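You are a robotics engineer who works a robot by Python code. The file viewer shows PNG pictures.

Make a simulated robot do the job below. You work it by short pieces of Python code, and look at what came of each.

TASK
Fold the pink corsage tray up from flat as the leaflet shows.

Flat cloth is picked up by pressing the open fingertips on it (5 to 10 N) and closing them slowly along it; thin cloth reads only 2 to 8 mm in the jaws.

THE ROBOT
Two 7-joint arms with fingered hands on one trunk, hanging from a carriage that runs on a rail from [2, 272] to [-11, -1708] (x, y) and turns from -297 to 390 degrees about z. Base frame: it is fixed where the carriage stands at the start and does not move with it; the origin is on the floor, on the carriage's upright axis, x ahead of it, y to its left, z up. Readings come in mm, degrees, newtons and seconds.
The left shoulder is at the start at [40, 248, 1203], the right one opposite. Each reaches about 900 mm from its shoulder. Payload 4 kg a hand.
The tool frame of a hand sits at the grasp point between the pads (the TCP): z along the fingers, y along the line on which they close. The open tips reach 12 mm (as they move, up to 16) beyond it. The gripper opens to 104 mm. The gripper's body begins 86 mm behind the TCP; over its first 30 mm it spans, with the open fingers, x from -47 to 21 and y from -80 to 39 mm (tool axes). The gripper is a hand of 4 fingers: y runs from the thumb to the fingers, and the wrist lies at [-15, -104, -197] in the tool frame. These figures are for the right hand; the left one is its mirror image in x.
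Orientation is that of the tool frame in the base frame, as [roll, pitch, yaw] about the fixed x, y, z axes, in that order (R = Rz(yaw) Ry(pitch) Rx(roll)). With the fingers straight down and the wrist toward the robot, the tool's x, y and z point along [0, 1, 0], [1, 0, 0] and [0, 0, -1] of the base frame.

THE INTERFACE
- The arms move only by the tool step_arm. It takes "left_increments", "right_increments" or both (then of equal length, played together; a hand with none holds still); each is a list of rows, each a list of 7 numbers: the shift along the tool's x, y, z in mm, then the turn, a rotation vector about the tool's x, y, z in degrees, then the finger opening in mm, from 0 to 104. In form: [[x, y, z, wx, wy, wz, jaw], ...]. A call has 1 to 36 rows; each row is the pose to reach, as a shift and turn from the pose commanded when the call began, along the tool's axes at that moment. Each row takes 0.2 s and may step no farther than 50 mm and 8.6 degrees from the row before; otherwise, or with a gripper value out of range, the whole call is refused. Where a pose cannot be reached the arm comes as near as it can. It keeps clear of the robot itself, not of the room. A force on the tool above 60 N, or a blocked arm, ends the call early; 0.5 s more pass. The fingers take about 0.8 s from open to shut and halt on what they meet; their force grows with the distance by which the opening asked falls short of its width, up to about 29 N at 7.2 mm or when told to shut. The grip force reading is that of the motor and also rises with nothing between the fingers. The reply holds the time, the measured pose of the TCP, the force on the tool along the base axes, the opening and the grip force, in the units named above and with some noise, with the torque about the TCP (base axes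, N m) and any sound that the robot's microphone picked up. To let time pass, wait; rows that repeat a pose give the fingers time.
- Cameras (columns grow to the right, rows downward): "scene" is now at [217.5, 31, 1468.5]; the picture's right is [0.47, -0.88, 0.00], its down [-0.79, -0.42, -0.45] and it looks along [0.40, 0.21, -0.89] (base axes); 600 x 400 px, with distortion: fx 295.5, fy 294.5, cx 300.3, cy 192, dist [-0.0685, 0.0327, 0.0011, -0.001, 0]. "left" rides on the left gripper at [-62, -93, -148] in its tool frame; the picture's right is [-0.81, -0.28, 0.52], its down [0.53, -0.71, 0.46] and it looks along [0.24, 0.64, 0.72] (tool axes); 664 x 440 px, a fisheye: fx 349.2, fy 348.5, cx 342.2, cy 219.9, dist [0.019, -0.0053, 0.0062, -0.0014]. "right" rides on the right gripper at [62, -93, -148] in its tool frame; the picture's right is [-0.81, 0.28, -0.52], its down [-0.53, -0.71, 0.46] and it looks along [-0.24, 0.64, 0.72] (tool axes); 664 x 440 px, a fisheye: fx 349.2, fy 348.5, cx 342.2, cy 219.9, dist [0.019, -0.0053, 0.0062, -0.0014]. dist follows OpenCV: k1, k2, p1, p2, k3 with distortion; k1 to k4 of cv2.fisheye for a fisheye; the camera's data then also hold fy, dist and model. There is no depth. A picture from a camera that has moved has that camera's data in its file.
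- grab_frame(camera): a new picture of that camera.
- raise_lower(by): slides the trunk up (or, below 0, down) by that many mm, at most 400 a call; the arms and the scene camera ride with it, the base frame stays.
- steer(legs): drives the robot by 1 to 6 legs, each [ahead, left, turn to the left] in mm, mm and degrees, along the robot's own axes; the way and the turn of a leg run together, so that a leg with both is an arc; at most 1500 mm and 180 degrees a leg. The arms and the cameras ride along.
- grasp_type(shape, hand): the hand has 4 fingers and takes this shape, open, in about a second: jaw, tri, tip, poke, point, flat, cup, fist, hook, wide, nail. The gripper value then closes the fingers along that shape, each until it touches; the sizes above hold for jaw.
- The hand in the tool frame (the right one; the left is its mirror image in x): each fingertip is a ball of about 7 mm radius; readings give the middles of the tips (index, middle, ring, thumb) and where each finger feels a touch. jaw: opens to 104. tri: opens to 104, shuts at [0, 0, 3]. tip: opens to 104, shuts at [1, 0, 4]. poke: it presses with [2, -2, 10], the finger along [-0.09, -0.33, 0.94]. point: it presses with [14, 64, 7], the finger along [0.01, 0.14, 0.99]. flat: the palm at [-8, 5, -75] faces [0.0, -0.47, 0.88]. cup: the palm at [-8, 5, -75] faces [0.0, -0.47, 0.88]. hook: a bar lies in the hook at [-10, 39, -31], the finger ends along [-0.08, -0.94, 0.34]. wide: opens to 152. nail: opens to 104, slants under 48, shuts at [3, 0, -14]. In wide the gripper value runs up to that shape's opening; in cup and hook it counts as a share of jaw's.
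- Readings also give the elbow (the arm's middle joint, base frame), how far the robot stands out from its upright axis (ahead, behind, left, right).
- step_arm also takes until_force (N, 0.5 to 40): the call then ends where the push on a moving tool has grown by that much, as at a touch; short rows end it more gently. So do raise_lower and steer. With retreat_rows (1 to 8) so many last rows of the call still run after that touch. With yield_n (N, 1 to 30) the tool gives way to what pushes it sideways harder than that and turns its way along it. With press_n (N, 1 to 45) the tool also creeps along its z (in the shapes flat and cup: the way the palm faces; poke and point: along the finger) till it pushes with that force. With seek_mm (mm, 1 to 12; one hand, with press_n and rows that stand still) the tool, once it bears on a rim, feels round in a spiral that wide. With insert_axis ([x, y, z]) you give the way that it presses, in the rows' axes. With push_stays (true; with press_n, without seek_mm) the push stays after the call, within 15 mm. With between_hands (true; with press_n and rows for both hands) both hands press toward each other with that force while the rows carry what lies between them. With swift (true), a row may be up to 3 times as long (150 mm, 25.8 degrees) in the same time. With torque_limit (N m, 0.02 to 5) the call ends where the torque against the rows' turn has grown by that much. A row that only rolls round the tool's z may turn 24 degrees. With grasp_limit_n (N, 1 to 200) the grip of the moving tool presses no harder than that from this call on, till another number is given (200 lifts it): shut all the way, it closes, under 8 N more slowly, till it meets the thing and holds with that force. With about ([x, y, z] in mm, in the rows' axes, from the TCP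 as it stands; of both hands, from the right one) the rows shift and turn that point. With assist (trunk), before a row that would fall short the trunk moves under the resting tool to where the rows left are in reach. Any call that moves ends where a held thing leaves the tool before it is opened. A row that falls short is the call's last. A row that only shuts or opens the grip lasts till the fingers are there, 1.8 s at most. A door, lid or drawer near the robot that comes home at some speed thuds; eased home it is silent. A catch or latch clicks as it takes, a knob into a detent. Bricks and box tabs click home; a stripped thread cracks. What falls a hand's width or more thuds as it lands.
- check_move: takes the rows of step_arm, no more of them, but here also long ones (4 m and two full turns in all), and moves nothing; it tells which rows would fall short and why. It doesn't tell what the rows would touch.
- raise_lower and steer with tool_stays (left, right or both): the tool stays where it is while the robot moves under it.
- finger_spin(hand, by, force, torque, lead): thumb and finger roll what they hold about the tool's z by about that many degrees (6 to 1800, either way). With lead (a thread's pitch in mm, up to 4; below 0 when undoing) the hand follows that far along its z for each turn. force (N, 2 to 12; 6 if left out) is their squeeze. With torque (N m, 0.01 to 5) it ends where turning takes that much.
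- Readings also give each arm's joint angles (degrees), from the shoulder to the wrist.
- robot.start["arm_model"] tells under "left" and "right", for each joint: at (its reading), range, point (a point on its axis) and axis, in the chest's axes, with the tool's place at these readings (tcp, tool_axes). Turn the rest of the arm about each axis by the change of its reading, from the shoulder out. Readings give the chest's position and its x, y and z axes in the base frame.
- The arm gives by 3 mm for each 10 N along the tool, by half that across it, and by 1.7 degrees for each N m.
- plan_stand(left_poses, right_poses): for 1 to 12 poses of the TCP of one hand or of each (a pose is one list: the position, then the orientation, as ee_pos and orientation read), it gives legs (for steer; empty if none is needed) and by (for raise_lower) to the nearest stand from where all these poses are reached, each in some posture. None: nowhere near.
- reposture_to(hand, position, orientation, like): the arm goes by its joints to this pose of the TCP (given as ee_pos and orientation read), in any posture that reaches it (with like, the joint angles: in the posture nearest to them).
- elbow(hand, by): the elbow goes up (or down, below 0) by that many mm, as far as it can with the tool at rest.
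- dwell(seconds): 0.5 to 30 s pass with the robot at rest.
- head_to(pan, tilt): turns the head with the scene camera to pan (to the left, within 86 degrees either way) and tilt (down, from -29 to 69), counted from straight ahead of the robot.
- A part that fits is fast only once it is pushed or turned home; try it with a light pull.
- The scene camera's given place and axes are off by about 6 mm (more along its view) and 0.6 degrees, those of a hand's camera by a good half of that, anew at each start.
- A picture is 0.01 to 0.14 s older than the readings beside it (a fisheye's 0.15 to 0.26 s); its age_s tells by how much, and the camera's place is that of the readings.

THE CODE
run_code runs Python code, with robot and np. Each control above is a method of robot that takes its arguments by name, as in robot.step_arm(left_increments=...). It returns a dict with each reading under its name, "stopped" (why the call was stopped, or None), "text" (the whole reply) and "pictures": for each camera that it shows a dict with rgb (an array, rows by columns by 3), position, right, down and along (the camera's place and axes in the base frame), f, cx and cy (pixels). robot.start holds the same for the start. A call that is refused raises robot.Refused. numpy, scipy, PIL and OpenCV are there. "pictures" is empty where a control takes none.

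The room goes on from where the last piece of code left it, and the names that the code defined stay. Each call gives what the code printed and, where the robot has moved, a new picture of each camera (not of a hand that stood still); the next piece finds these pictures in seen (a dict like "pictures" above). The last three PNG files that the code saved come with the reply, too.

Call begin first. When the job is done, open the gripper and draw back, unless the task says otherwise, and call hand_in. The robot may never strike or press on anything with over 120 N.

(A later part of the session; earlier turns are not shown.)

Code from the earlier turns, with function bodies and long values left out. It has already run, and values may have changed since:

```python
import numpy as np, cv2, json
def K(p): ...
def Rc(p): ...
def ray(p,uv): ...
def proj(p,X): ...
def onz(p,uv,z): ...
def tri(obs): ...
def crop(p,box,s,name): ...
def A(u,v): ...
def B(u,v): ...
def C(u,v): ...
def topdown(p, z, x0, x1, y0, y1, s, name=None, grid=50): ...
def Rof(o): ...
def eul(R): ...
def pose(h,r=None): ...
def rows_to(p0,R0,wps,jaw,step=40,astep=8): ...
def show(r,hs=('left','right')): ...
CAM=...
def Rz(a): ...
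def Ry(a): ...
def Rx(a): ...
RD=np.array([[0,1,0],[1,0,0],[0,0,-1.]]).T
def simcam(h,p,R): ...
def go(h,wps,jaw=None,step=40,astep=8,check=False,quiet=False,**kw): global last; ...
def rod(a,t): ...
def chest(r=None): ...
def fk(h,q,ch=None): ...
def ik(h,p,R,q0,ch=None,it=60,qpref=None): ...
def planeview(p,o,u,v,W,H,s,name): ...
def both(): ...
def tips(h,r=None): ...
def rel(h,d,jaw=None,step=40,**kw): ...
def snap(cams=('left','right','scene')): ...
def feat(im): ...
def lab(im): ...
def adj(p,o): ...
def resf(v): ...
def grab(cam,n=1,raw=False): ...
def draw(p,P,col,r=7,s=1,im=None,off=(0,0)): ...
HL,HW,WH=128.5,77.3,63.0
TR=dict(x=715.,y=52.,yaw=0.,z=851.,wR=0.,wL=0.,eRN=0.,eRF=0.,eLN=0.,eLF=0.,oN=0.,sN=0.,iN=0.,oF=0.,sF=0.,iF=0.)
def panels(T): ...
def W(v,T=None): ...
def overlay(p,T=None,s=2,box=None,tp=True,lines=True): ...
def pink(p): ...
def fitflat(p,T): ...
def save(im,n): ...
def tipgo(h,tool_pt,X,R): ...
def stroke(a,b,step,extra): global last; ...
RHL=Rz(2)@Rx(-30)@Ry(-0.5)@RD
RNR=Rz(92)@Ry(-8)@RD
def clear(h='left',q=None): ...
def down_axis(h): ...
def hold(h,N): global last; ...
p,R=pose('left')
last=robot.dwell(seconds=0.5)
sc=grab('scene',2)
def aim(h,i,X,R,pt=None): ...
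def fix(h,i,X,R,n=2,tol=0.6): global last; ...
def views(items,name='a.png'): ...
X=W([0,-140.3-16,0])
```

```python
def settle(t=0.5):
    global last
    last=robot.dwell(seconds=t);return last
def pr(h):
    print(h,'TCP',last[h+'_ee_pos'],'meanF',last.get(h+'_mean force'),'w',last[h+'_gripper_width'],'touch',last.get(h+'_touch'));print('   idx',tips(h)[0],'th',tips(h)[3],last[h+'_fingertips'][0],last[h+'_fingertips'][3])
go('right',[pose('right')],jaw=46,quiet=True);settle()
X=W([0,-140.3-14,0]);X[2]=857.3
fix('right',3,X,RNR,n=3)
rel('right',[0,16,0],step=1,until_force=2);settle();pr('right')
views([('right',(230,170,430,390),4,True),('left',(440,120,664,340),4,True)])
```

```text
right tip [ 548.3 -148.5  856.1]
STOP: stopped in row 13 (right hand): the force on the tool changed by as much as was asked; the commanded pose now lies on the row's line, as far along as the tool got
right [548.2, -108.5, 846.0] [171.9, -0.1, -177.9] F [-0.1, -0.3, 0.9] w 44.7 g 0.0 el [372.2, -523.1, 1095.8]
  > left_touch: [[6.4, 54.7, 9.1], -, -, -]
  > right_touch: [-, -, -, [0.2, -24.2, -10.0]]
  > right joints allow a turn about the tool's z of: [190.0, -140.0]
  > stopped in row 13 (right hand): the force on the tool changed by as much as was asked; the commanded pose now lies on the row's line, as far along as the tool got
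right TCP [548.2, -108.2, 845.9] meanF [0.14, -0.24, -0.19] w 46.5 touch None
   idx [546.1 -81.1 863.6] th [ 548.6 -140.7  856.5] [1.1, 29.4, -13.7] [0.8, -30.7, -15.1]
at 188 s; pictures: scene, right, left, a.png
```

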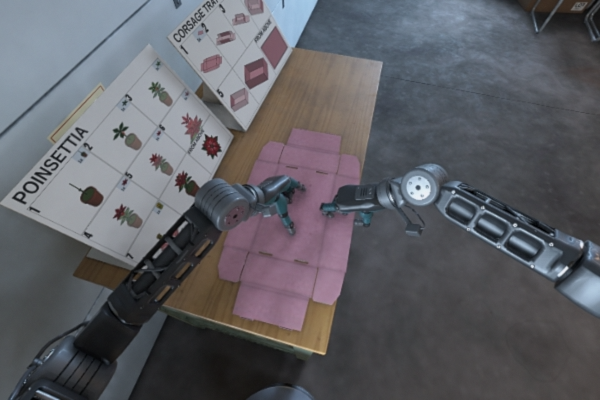

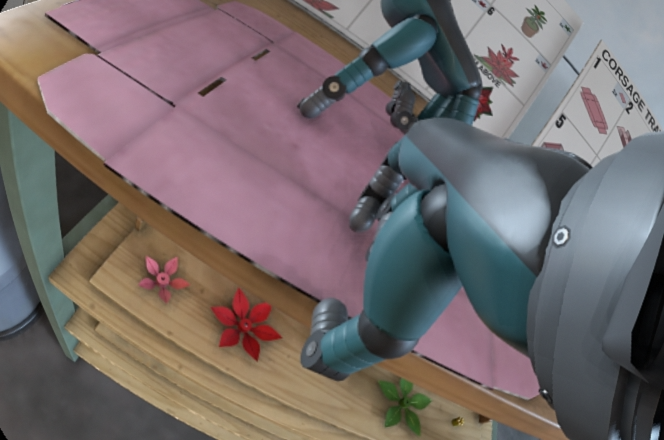

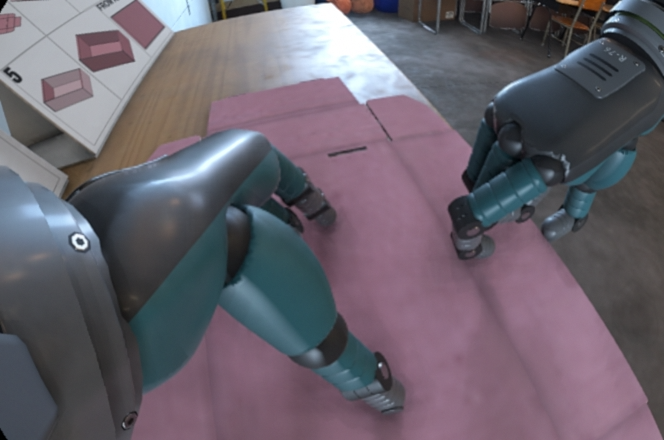

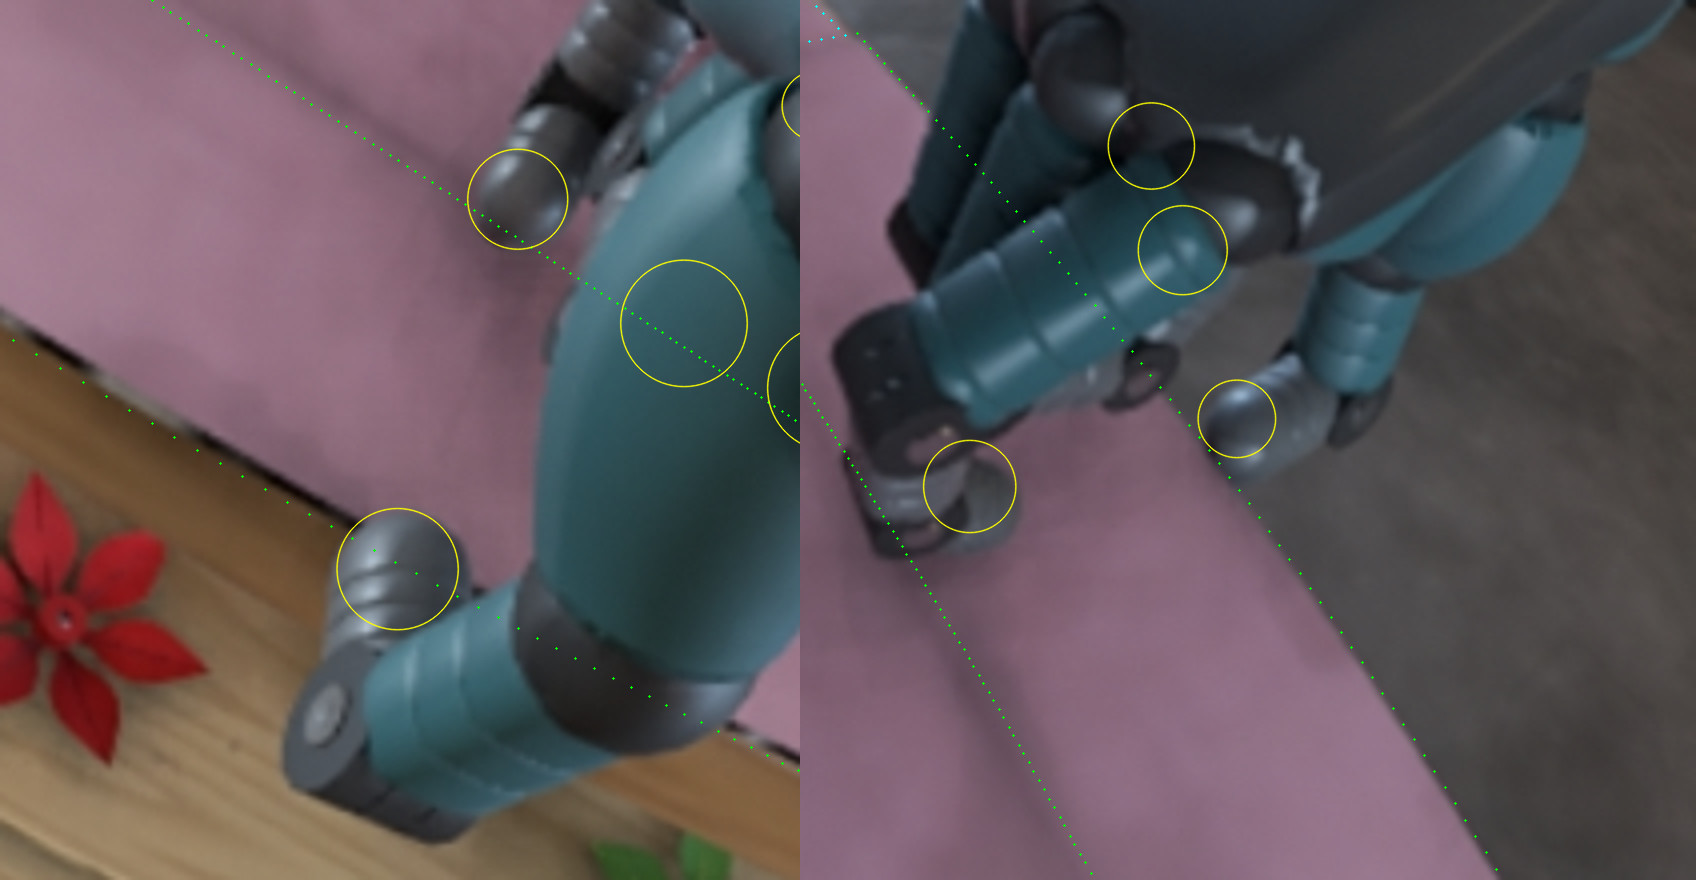

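```python
pr('left')
rel('right',[0,-25,0],quiet=True);rel('right',[0,0,40],quiet=True)
lp=grab('left');print(lp['position'],lp['along'])
settle();pr('left')
# side view of the right thumb: turn the right hand so its x axis faces the left camera
X=np.array([560,-140,960.])
R=Rz(20)@RD
go('right',[aim('right',3,X+[0,-40,0],R),aim('right',3,X,R)],quiet=True);settle()
lp=grab('left',4);c=proj(lp,tips('right')[3])[0].astype(int);print(c)
box=(c[0]-60,c[1]-50,c[0]+60,c[1]+50)
im=overlay(lp,s=10,box=box,lines=False);t=tips('right')[3];Rr=pose('right')[1]
for ax,col in ((1,(0,255,0)),(2,(0,100,255))):
    u=(proj(lp,[t,t+10*Rr[:,ax]])-box[:2]+.5)*10;cv2.line(im,tuple(u[0].astype(int)),tuple(u[1].astype(int)),col,1)
save(im,'a.png');print(Rr.T@(t-lp['position']))
```

```text
left TCP [544.2, 0.6, 863.8] meanF [-0.16, -0.08, 0.05] w 103.2 touch None
   idx [602.7   1.6 861.5] th [485.7  -2.6 860.5] [0.6, 58.5, 3.1] [0.3, -58.6, 2.8]
[ 449.9   21.2 1020.2] [ 0.7 -0.1 -0.7]
left TCP [544.8, 2.2, 862.4] meanF [0.08, 0.14, 0.05] w 103.2 touch None
   idx [603.3   3.2 860.1] th [486.3  -1.  859.1] [0.6, 58.5, 3.1] [0.3, -58.6, 2.8]
[596  77]
[-188.5   49.2   59.5]
at 194 s; pictures: scene, right, a.png
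```

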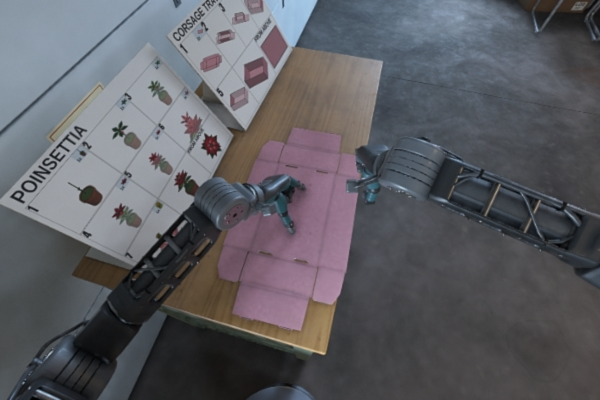

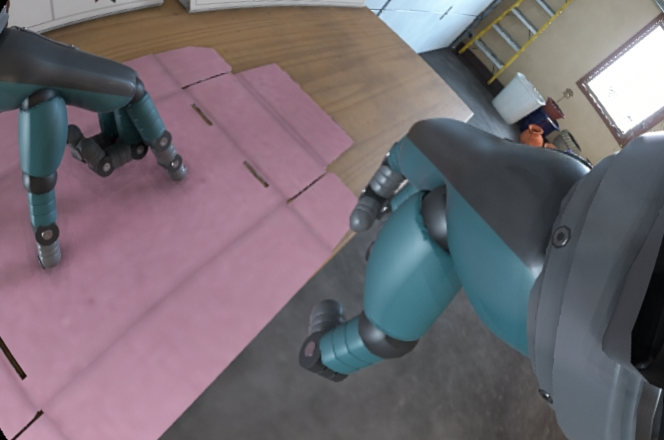

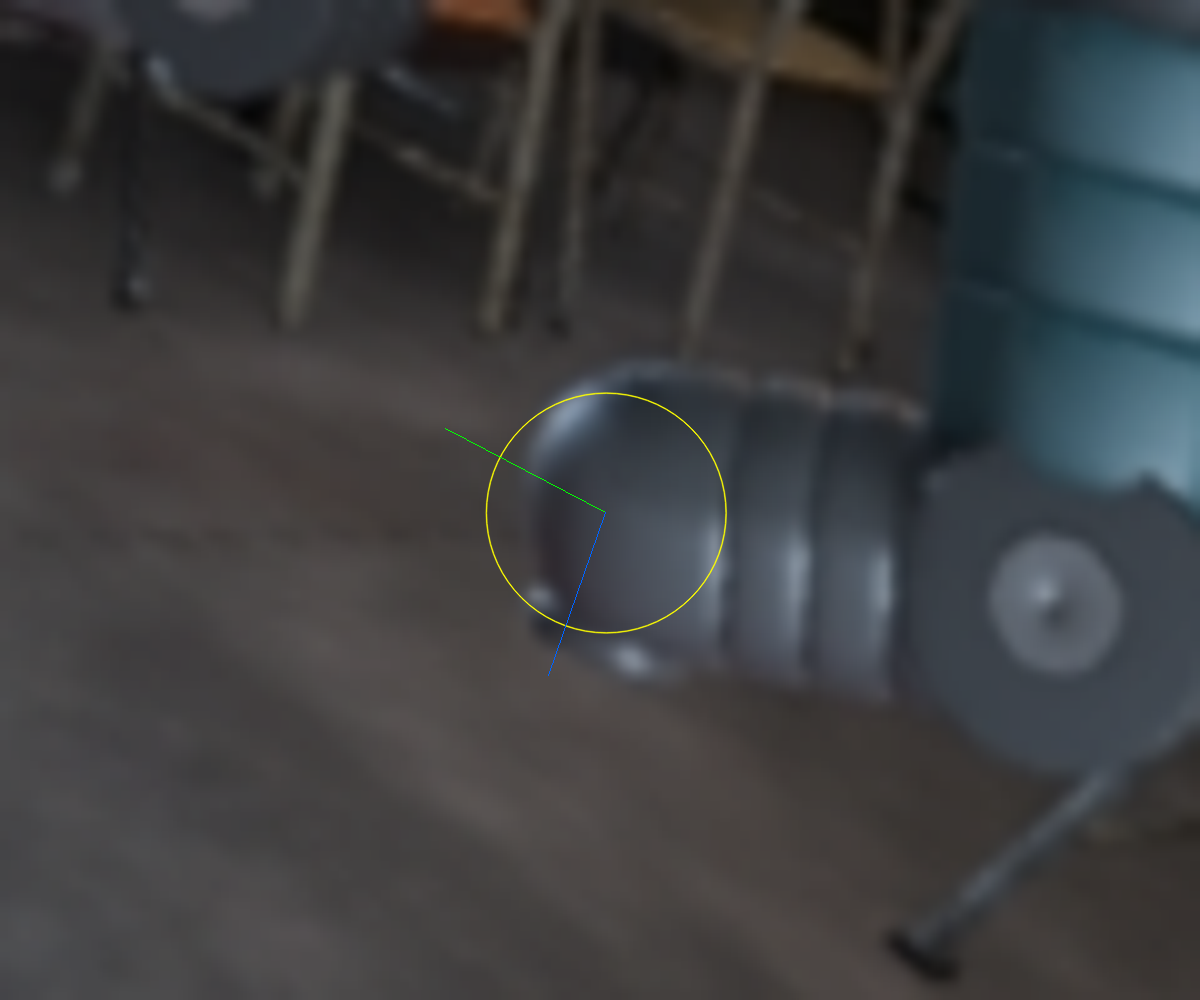

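```python
go('right',[(W([0,-230,90]),RNR)],quiet=True)
rel('left',[0,10,40],quiet=True)
RP=Rx(-15)@Ry(-0.3)@RD
go('left',[([545,165,900],RP)],quiet=True);settle()
sc=grab('scene',2);fitflat(sc,TR);print(clear())
go('left',[([545,165,872],RP)],quiet=True);settle()
rel('left',[0,0,-20],step=1,until_force=2.5);settle();pr('left')
```

```text
tray [544.7   5.1   1.9]
76
STOP: stopped in row 18 (left hand): the force on the tool changed by as much as was asked; the commanded pose now lies on the row's line, as far along as the tool got
left [544.7, 165.1, 857.2] [179.8, 15.1, 90.0] F [0.4, -0.3, 0.8] w 98.7 g 0.0 el [100.2, 312.1, 997.3]
  > left_touch: [-, -, -, [0.2, -59.9, 8.4]]
  > left joints allow a turn about the tool's z of: [110.0, -150.0]
  > stopped in row 18 (left hand): the force on the tool changed by as much as was asked; the commanded pose now lies on the row's line, as far along as the tool got
left TCP [544.6, 165.1, 857.1] meanF [-0.05, -0.13, 1.3] w 98.7 touch [None, None, None, [0.4, -60.2, 8.1]]
   idx [602.9 164.8 854.6] th [484.4 163.8 855.5] [0.4, 58.3, 2.7] [-0.8, -60.2, 1.7]
at 205 s; pictures: scene, right, left
```

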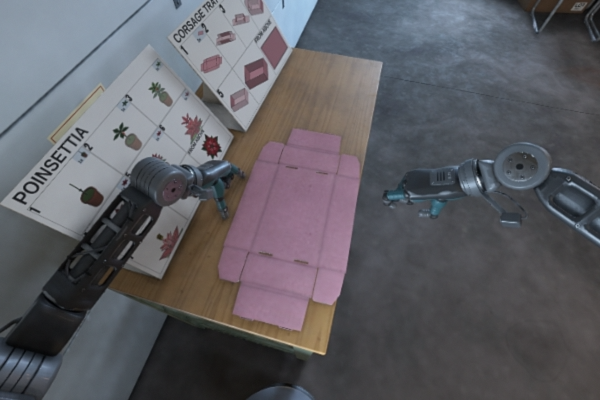

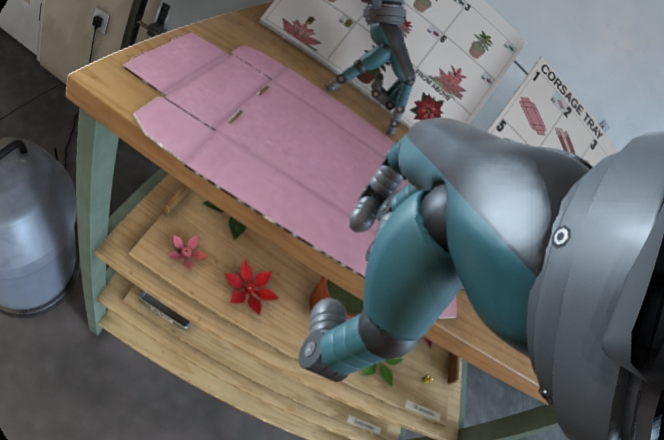

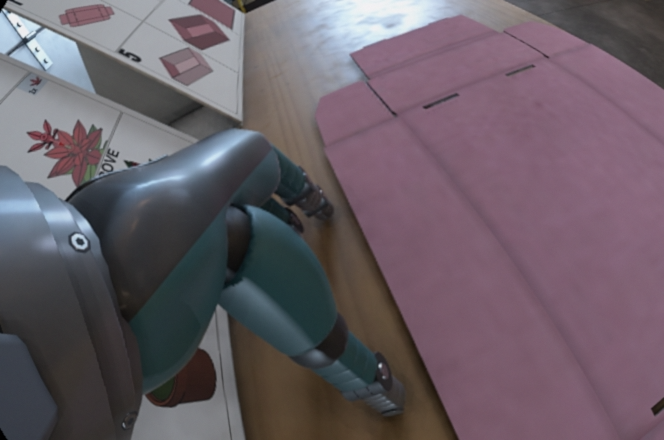

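```python
rel('left',[0,0,0.8],quiet=True)
rel('left',[0,-40,0],step=3,until_force=6);settle();pr('left')
sc=grab('scene',2);TR['y']-=26;fitflat(sc,TR)
save(overlay(grab('left',2),s=2),'a.png')
```

```text
left [544.9, 126.8, 858.8] [179.9, 15.0, 89.8] F [0.5, 1.0, 2.2] w 88.5 g 0.1 el [110.5, 296.8, 989.0]
  > left_touch: [-, -, -, [3.5, -61.2, 8.6]]
  > left joints allow a turn about the tool's z of: [120.0, -90.0]
left TCP [544.9, 126.8, 858.8] meanF [0.01, 0.95, 2.61] w 88.4 touch [None, None, None, [4.3, -60.1, 8.4]]
   idx [603.4 125.9 857.4] th [488.4 125.4 858.2] [-0.3, 58.5, 1.6] [-1.4, -56.5, 0.9]
tray [541.3 -20.2   0.5]
at 212 s; pictures: scene, left, a.png
```

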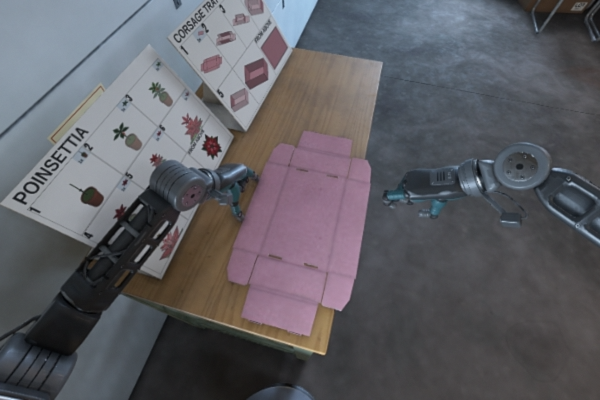

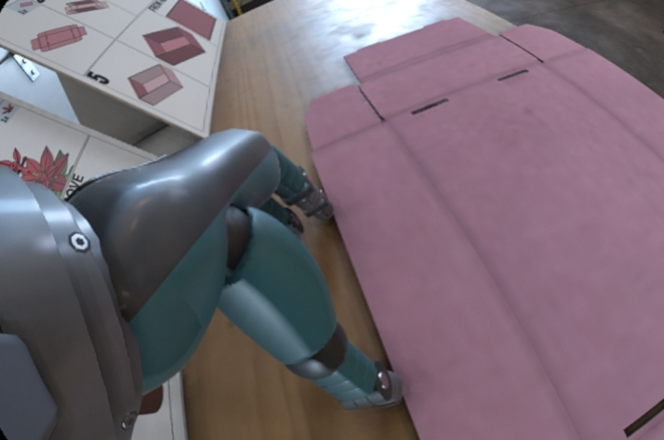

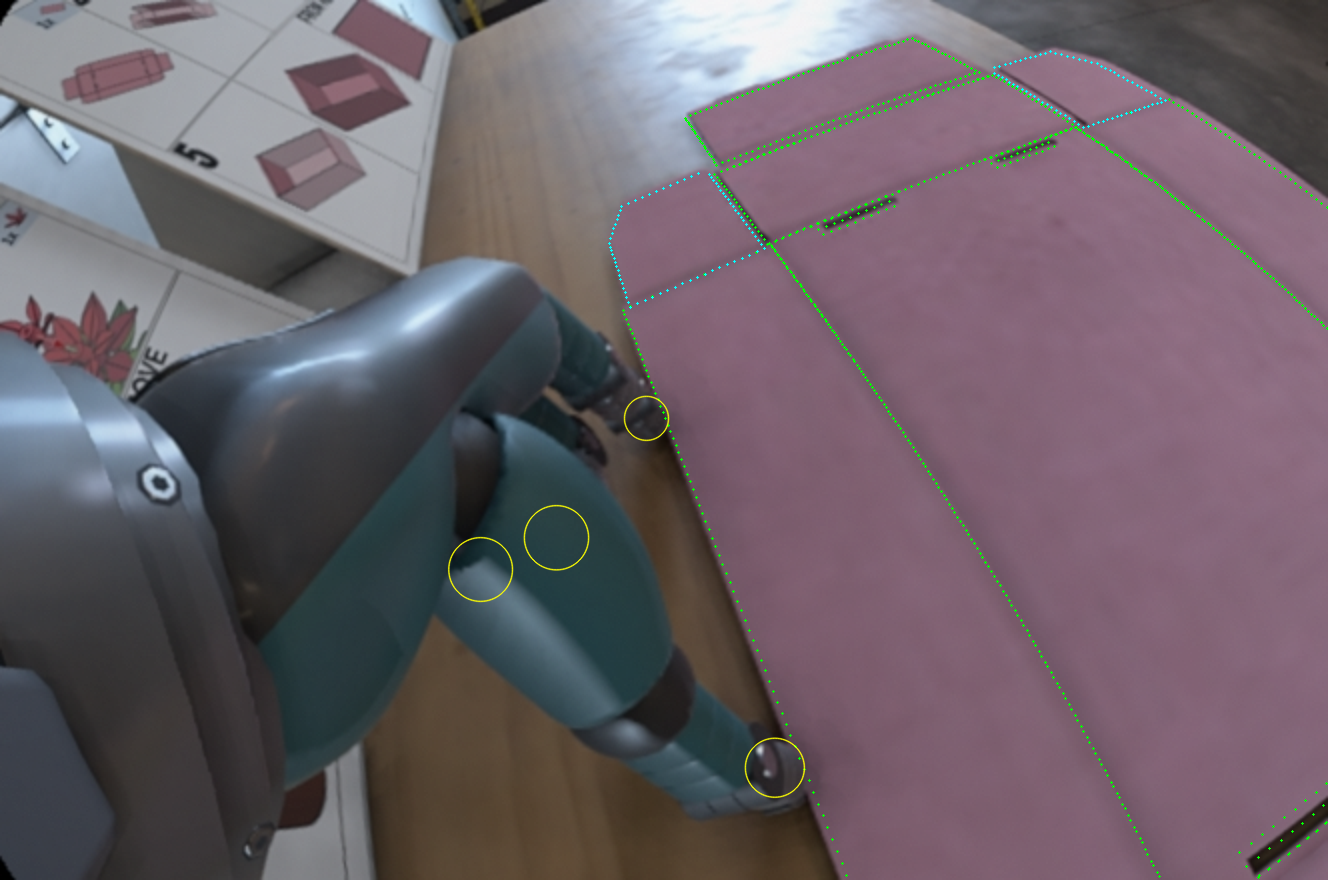

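```python
rel('left',[0,6,3],quiet=True);rel('left',[0,0,30],quiet=True)
RHL=Rx(-30)@Ry(-0.3)@RD
go('left',[(W([0,12,40]),RHL),(W([0,12,20]),RHL)],quiet=True);settle()
rel('left',[0,0,-25],step=1,until_force=3,quiet=True)
hold('left',9)
RT=Rz(90)@Ry(-28)@RD
def wallpt(s,th,r=52,x=0,off=9.5):
    sy=-1 if s=='R' else 1;a=np.radians(th)
    return W([x,sy*(HW+r*np.cos(a)+off*np.sin(a)),r*np.sin(a)-off*np.cos(a)])
X=wallpt('R',-5)
go('right',[aim('right',3,X+[0,-35,30],RT),aim('right',3,X+[0,-35,0],RT)],quiet=True);settle()
go('right',[aim('right',3,X,RT)],step=4,until_force=3);settle();pr('right');pr('left')
```

```text
left [539.5, -8.7, 859.9] [-179.7, 29.8, 90.2] F [-0.8, 0.6, 9.6] w 91.1 g 0.0 el [118.6, 239.3, 952.9]
  > left_touch: [[2.5, 61.3, 7.7], -, -, [3.6, -67.3, 6.5]]
  > left joints allow a turn about the tool's z of: [130.0, -160.0]
right [546.0, -112.6, 838.3] [152.2, 0.1, -179.8] F [0.3, -0.3, -0.1] w 46.5 g 0.0 el [331.1, -551.7, 1055.8]
  > left_touch: [[4.0, 54.8, 9.1], -, -, [5.2, -62.3, 8.0]]
  > right joints allow a turn about the tool's z of: [20.0, -130.0]
right TCP [545.6, -112.9, 838.4] meanF [0.01, 0.18, -0.26] w 46.5 touch None
   idx [544.3 -93.3 864.2] th [ 544.9 -146.6  836.5] [1.1, 29.4, -13.7] [0.8, -30.7, -14.0]
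left TCP [540.7, -8.6, 862.5] meanF [-0.38, 0.83, 8.46] w 86.5 touch [[4.9, 57.0, 8.8], None, None, [4.9, -62.7, 7.9]]
   idx [591.9 -11.  858.7] th [484.7 -10.3 860.6] [0.0, 51.2, 4.7] [-0.8, -56.0, 2.3]
at 227 s; pictures: scene, right, left
```

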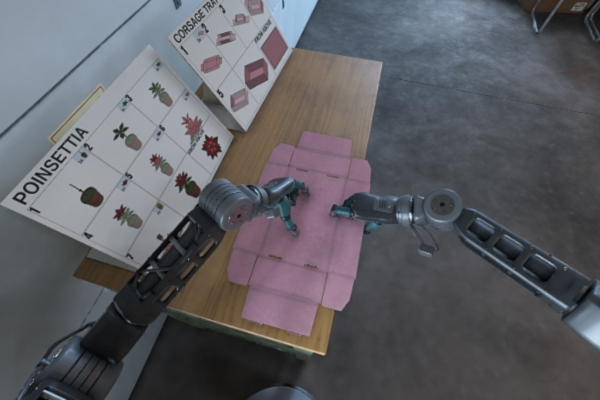

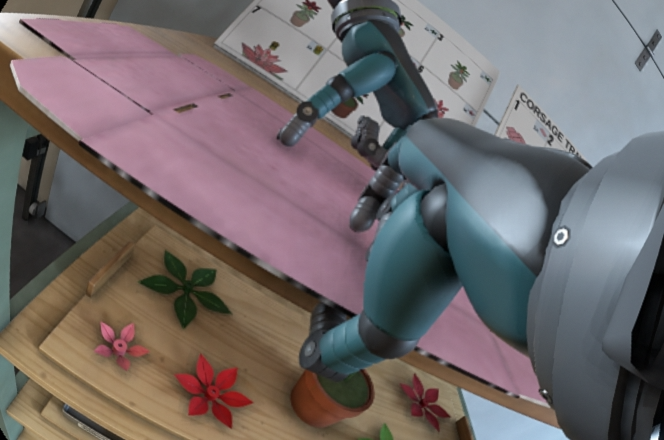

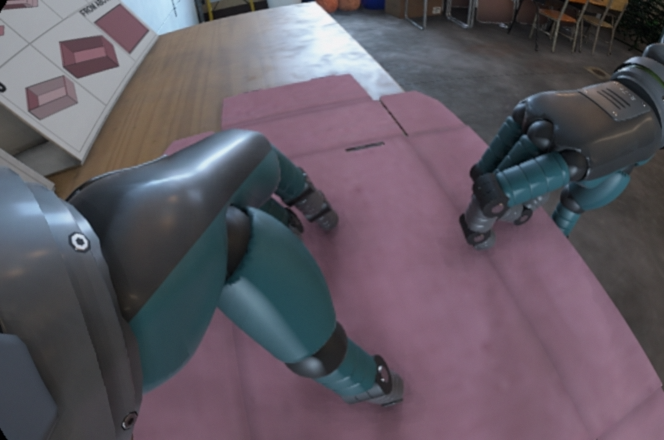

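```python
def sweep(h,i,pts,R,step=8,**kw):
    pt=np.array(last[h+'_fingertips'][i]);return go(h,[aim(h,i,X,R,pt) for X in pts],step=step,quiet=True,**kw)
th0=-5
for th in (10,25,45):
    sweep('right',3,[wallpt('R',a,r=50) for a in np.linspace(th0,th,5)[1:]],RT);th0=th
    if last['stopped']: print(last['stopped'])
    settle(0.8);print(th,last['right_mean force'],last['left_mean force'],tips('right')[3],last.get('right_touch'))
TR['wR']=45
views([('right',(0,0,500,440),1.6,True),('left',(264,0,664,440),1.6,True)])
```

```text
10 [-0.71, 0.05, -3.23] [0.41, 1.14, 8.79] [ 541.7 -149.   850.7] [None, None, None, [1.2, -26.5, -20.2]]
25 [-0.7, -1.18, -3.35] [0.13, 0.8, 9.5] [ 541.1 -147.5  863.2] [None, None, None, [1.3, -26.9, -19.4]]
45 [-0.88, -4.88, -3.29] [0.55, 2.8, 10.07] [ 544.2 -142.6  881.3] [None, None, None, [1.1, -25.6, -18.3]]
at 237 s; pictures: scene, right, left, a.png
```

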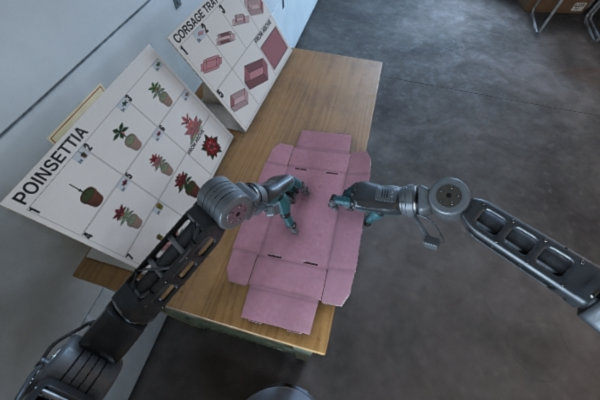

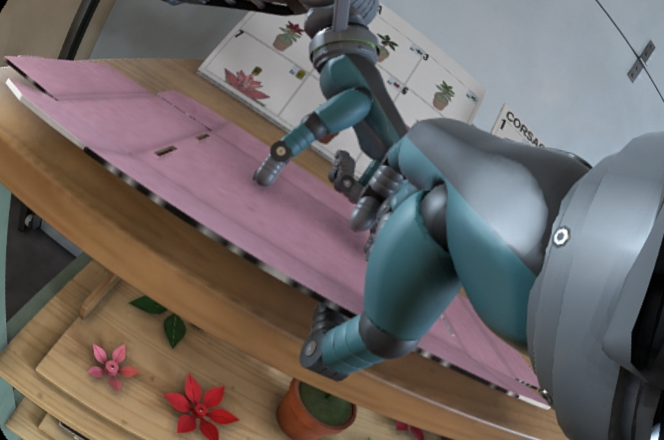

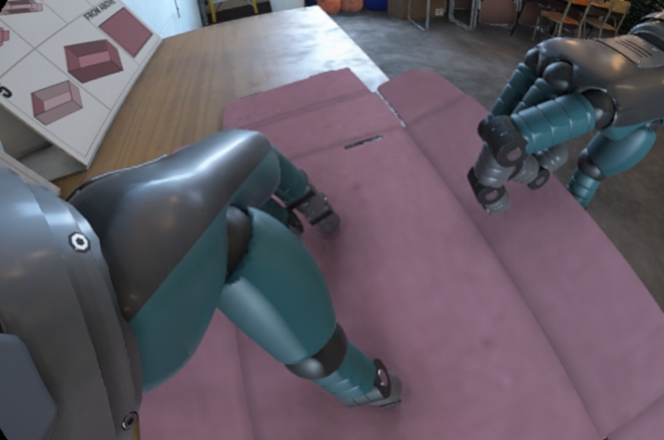

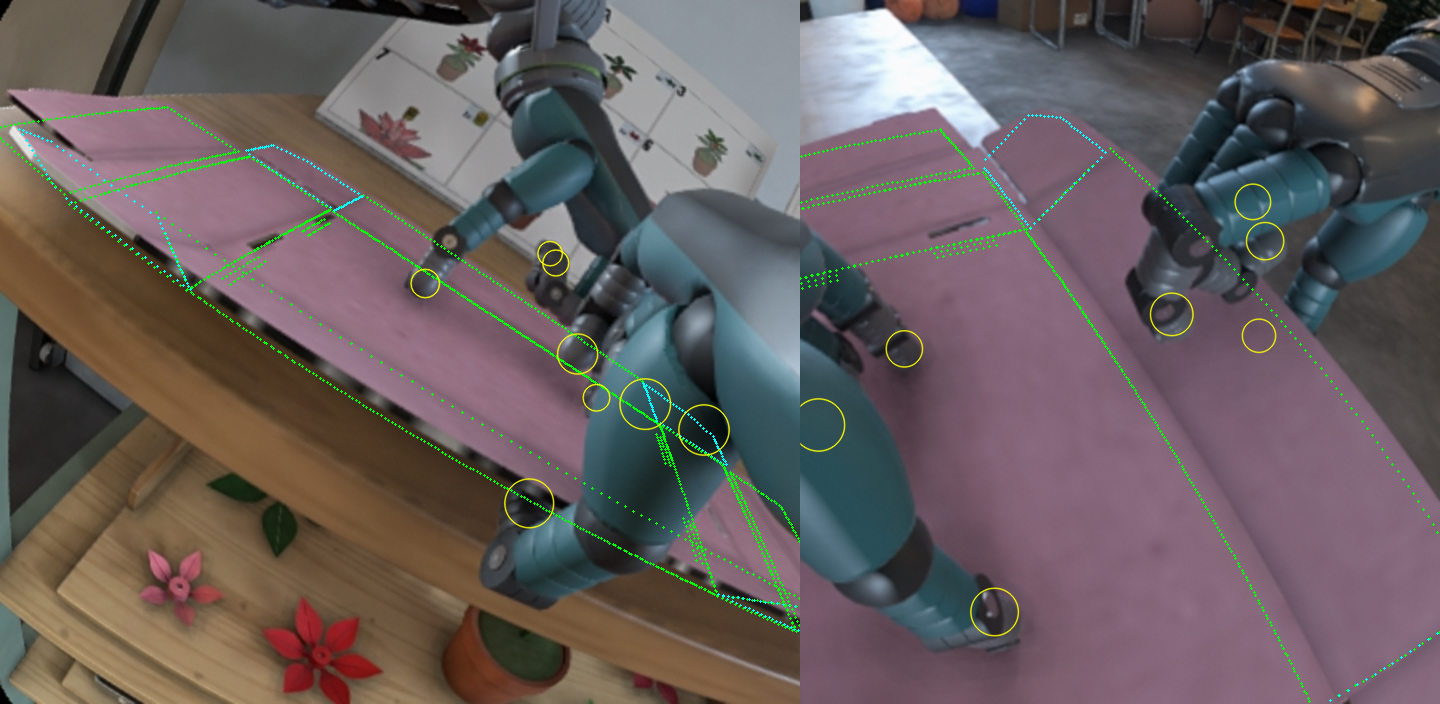

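```python
for th in (30,15,-5):
    sweep('right',3,[wallpt('R',a,r=50) for a in np.linspace(th0,th,4)[1:]],RT);th0=th
    settle(0.8);print(th,last['right_mean force'],last['left_mean force'],tips('right')[3],last.get('right_touch'))
TR['wR']=5
sc=grab('scene',2);fitflat(sc,TR)
views([('right',(0,0,500,440),1.6,True),('left',(264,0,664,440),1.6,True)])
```

```text
30 [1.3, -1.29, -2.99] [-0.15, 1.91, 7.76] [ 540.7 -140.3  867.2] [None, None, None, [1.5, -26.8, -18.4]]
15 [-0.27, -0.69, -2.74] [-0.36, 1.17, 8.07] [ 542.9 -147.8  855.9] [None, None, None, [0.7, -27.2, -19.8]]
-5 [-0.21, -0.09, 0.23] [-1.97, 0.4, 7.81] [ 542.5 -149.2  836.7] None
tray [541.9 -18.7   1. ]
at 248 s; pictures: scene, right, left, a.png
```

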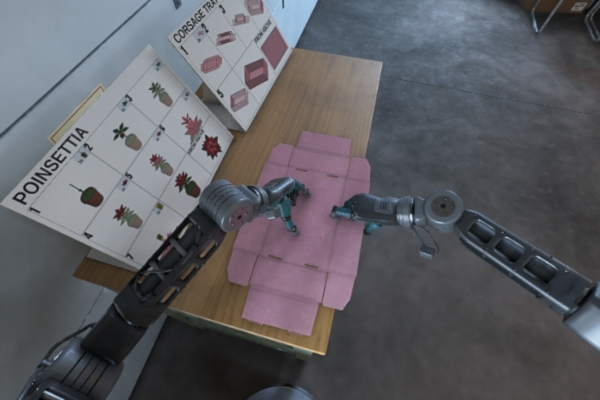

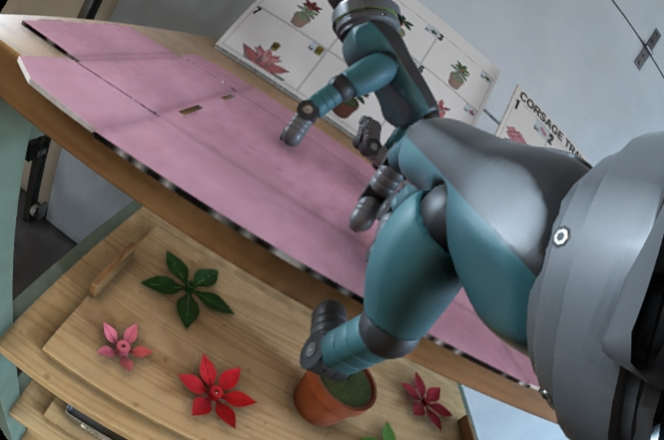

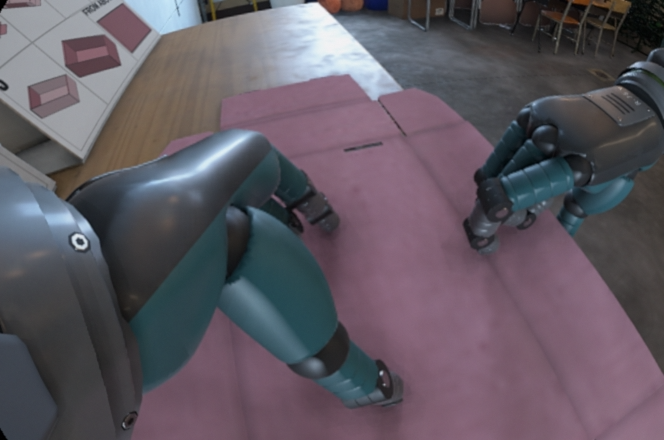

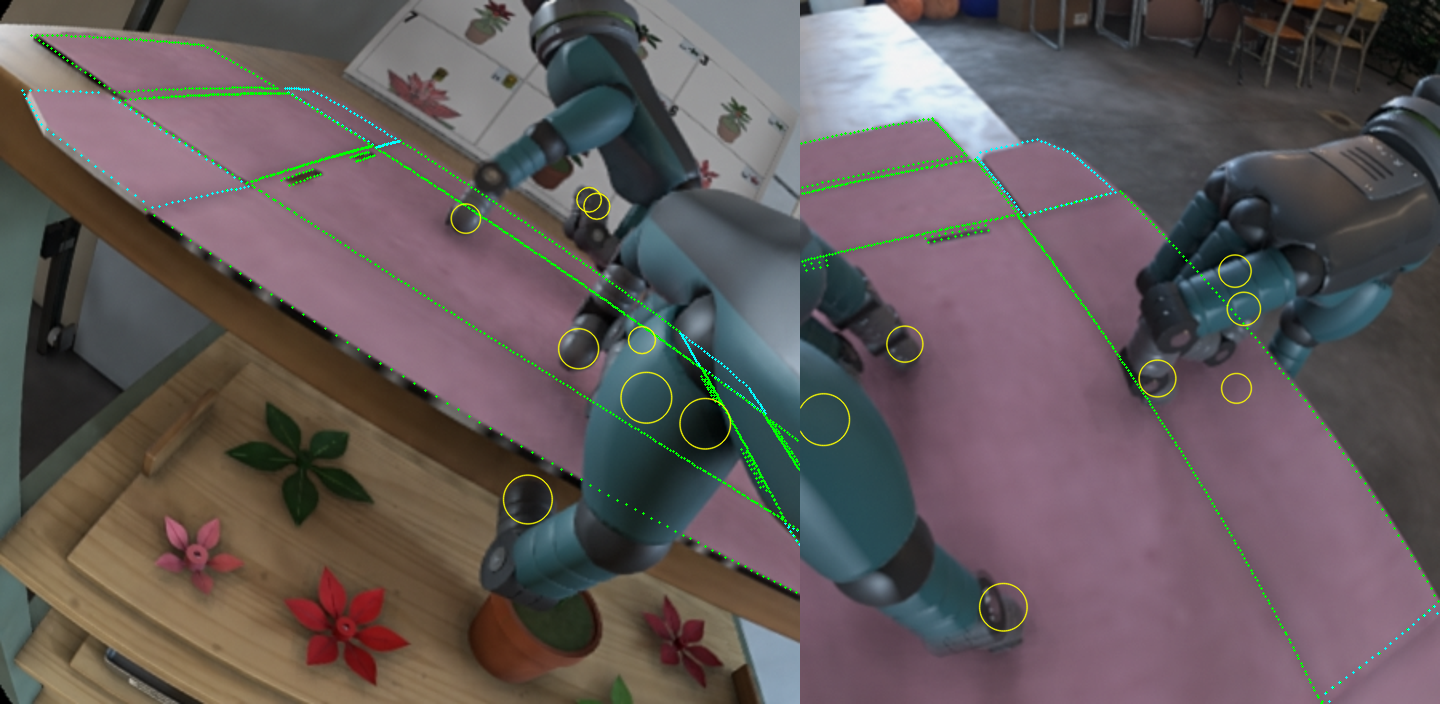

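```python
rel('left',[0,0,12],quiet=True);settle()
RHL=Rx(-35)@Ry(-0.3)@RD
go('left',[(W([0,-10,20]),RHL)],quiet=True);settle()
rel('left',[0,0,-25],step=1,until_force=3,quiet=True)
go('left',[pose('left')]*8,press_n=18,push_stays=True,insert_axis=down_axis('left'))
for th in (15,30,45,60,75,90):
    sweep('right',3,[wallpt('R',a,r=50) for a in np.linspace(th0,th,4)[1:]],RT);th0=th
    if last['stopped']: print(last['stopped']);break
    settle(0.6);print(th,last['right_mean force'],last['left_mean force'],tips('right')[3],last.get('right_touch'),last['left_ee_pos'])
TR['wR']=th
views([('right',(0,0,500,440),1.6,True),('left',(264,0,664,440),1.6,True)])
```

```text
left [542.4, -29.4, 858.1] [179.8, 35.4, 90.0] F [-3.7, -0.6, 17.6] w 97.3 g 0.1 el [114.5, 229.7, 946.0]
  > left_touch: [[3.6, 61.9, 4.5], -, -, [5.2, -68.8, 4.2]]
  > left joints allow a turn about the tool's z of: [120.0, -150.0]
15 [0.36, -0.41, -2.76] [-4.76, 0.61, 17.34] [ 544.5 -147.5  853.5] [None, None, None, [0.9, -27.5, -19.4]] [544.0, -28.0, 858.8]
30 [0.49, -2.03, -6.28] [-3.63, 1.07, 16.83] [ 543.7 -144.   867.3] [None, None, None, [1.0, -25.9, -17.8]] [542.7, -29.4, 859.8]
45 [-1.52, -1.72, -7.04] [0.69, 1.14, 16.27] [ 545.7 -136.3  880.5] [None, None, None, [1.4, -24.8, -16.9]] [543.2, -27.5, 858.9]
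60 [-0.09, -2.6, -6.35] [0.24, 1.88, 18.58] [ 544.1 -131.5  889.4] [None, None, None, [1.0, -26.1, -14.9]] [545.3, -28.5, 860.0]
75 [-0.23, -4.52, -4.46] [0.45, 2.16, 18.54] [ 544.9 -118.3  897.6] [None, None, None, [-1.3, -25.0, -9.7]] [545.4, -28.5, 860.0]
90 [0.2, -5.13, -2.17] [-0.55, 2.59, 18.67] [ 544.8 -105.9  902.2] [None, None, None, [-1.7, -24.8, -6.2]] [545.8, -28.2, 859.9]
at 270 s; pictures: scene, right, left, a.png
```

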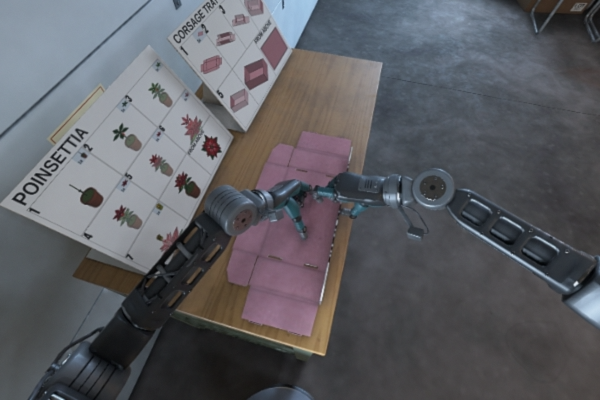

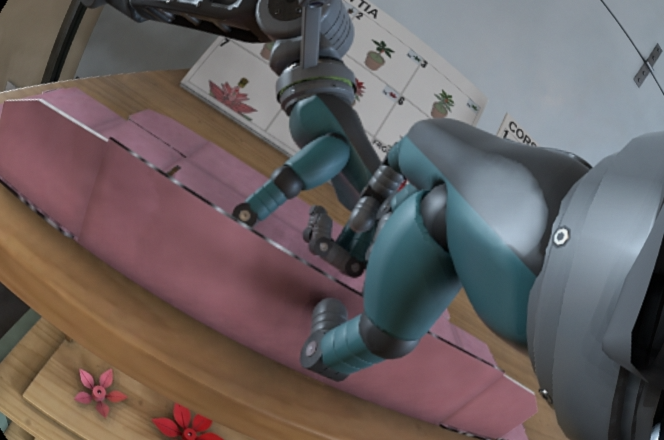

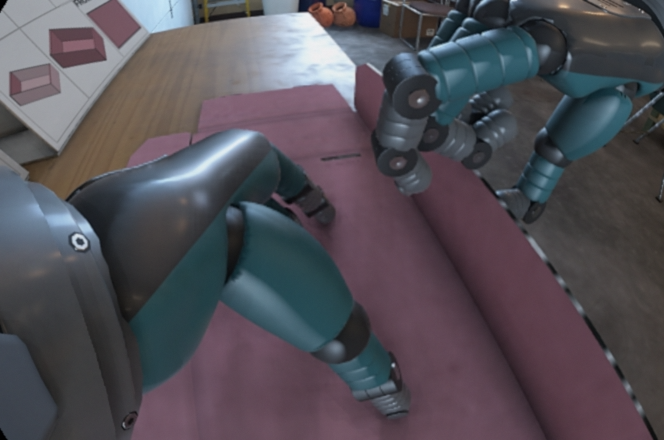

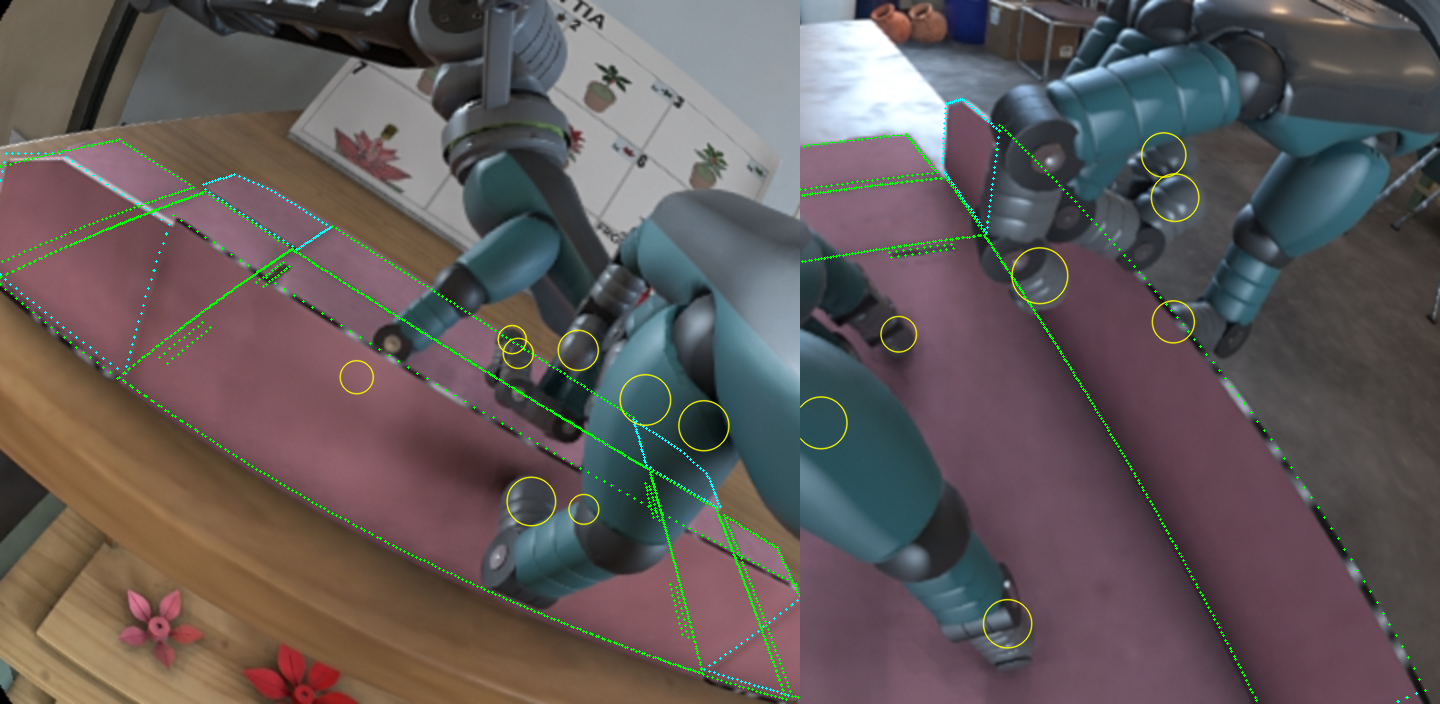

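```python
for th in (103,115,105,95,85,70,55):
    sweep('right',3,[wallpt('R',a,r=50) for a in np.linspace(th0,th,4)[1:]],RT);th0=th
    if last['stopped']: print(last['stopped']);break
    settle(0.6);print(th,last['right_mean force'],last['left_mean force'],tips('right')[3],last.get('right_touch'),last['left_ee_pos'])
TR['wR']=85
views([('right',(0,0,500,440),1.6,True),('left',(264,0,664,440),1.6,True)])
```

```text
103 [1.66, -4.74, -0.93] [0.01, 1.71, 18.56] [542.5 -95.  902.4] [None, None, None, [-2.5, -25.4, -5.3]] [545.4, -28.5, 860.4]
115 [-0.77, -5.27, 0.34] [1.03, 2.48, 18.19] [542.  -82.4 901.3] [None, None, None, [-2.2, -26.1, -5.6]] [545.3, -28.1, 860.2]
105 [-0.18, -2.08, 1.67] [0.4, 1.81, 18.22] [543.3 -91.1 899. ] [None, None, None, [-3.9, -26.9, -6.0]] [545.4, -28.2, 860.5]
95 [-0.64, -0.99, 0.11] [0.3, 1.06, 17.49] [544.  -99.3 901.4] [None, None, None, [-1.3, -25.5, -5.7]] [545.1, -28.5, 860.2]
85 [-0.14, -0.39, 0.05] [0.48, 0.86, 17.32] [ 541.1 -111.3  901.2] None [545.2, -28.3, 860.2]
70 [-0.12, 0.0, 0.09] [0.2, 0.6, 17.95] [ 545.  -120.9  894.3] None [545.2, -28.3, 860.2]
55 [0.38, -1.06, 5.11] [-0.29, 1.38, 17.55] [ 543.1 -132.9  889.3] [None, [-10.2, 0.1, -24.8], None, None] [545.3, -28.3, 860.2]
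at 285 s; pictures: scene, right, a.png
```

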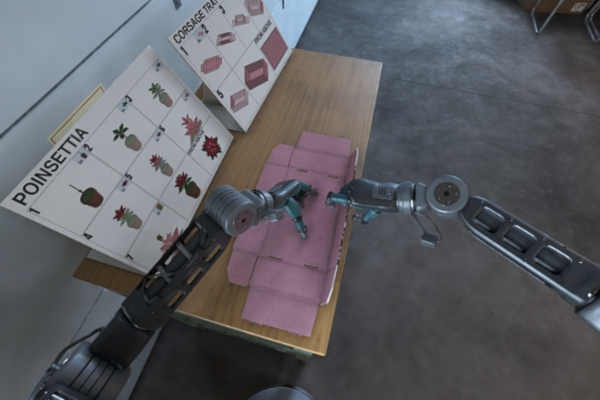

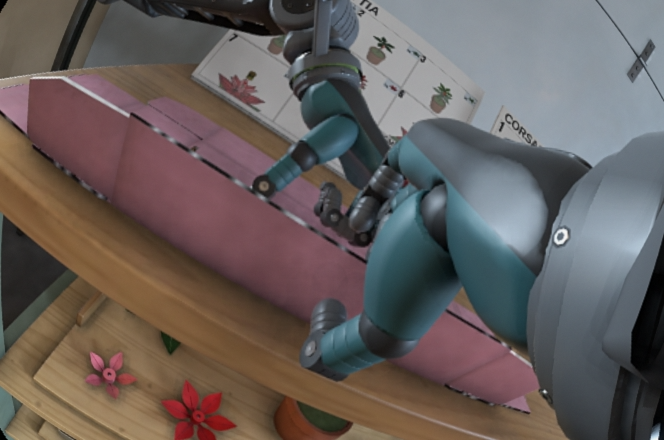

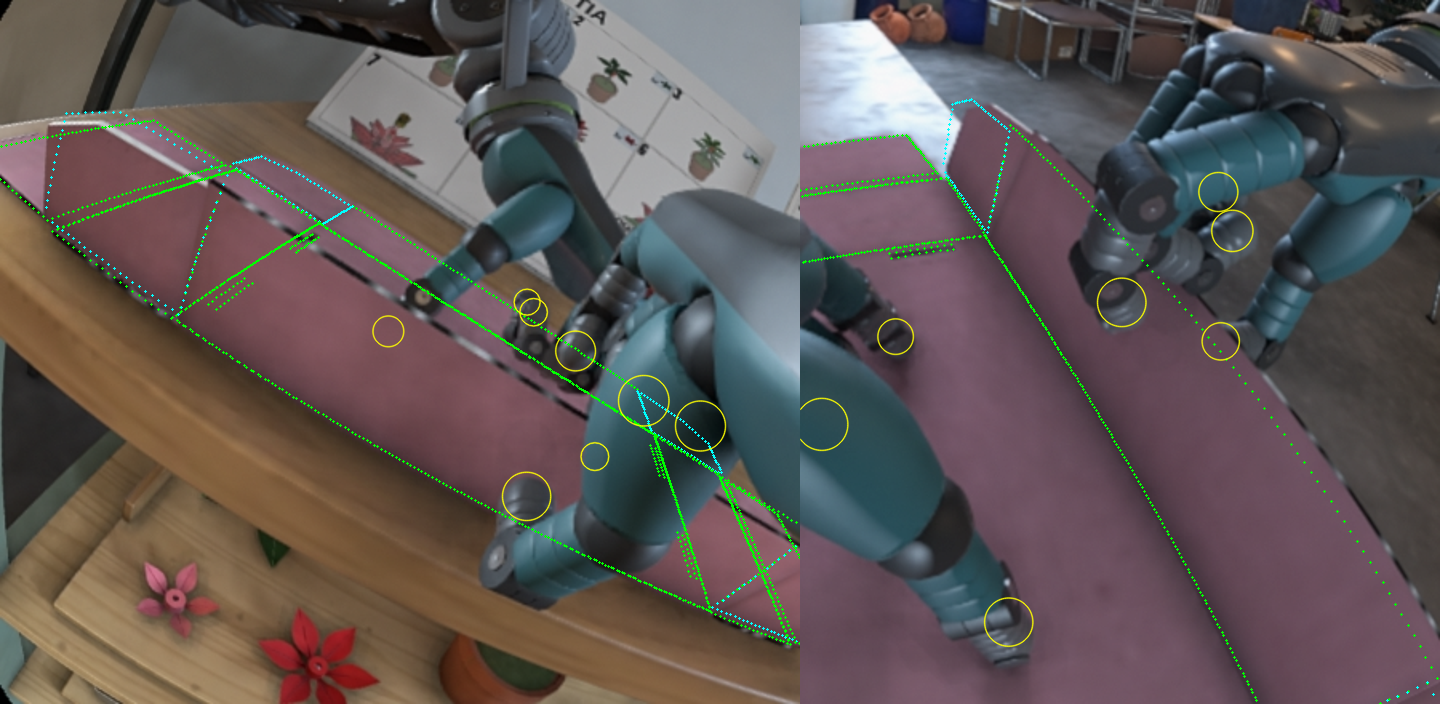

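```python
sweep('right',3,[wallpt('R',75,r=52),wallpt('R',78,r=58)+[0,-3,0]],RT);settle(1.0);pr('right')
def solve_angle(p,key,panel,idx,uv,rng=(-10,190)):
    best=min(((np.linalg.norm(proj(p,panels(dict(TR,**{key:a}))[panel][idx])[0]-uv),a) for a in np.arange(*rng,0.5)));return best[::-1]
TR['wR']=88
views([('right',(0,0,500,440),1.6,True),('left',(264,0,664,440),1.6,True)])
```

```text
right TCP [543.5, -86.9, 903.7] meanF [0.12, -0.16, 0.18] w 46.0 touch None
   idx [542.4 -67.2 929.5] th [ 542.4 -120.6  902.9] [1.1, 29.4, -13.7] [1.3, -30.2, -14.9]
at 290 s; pictures: scene, right, a.png
```

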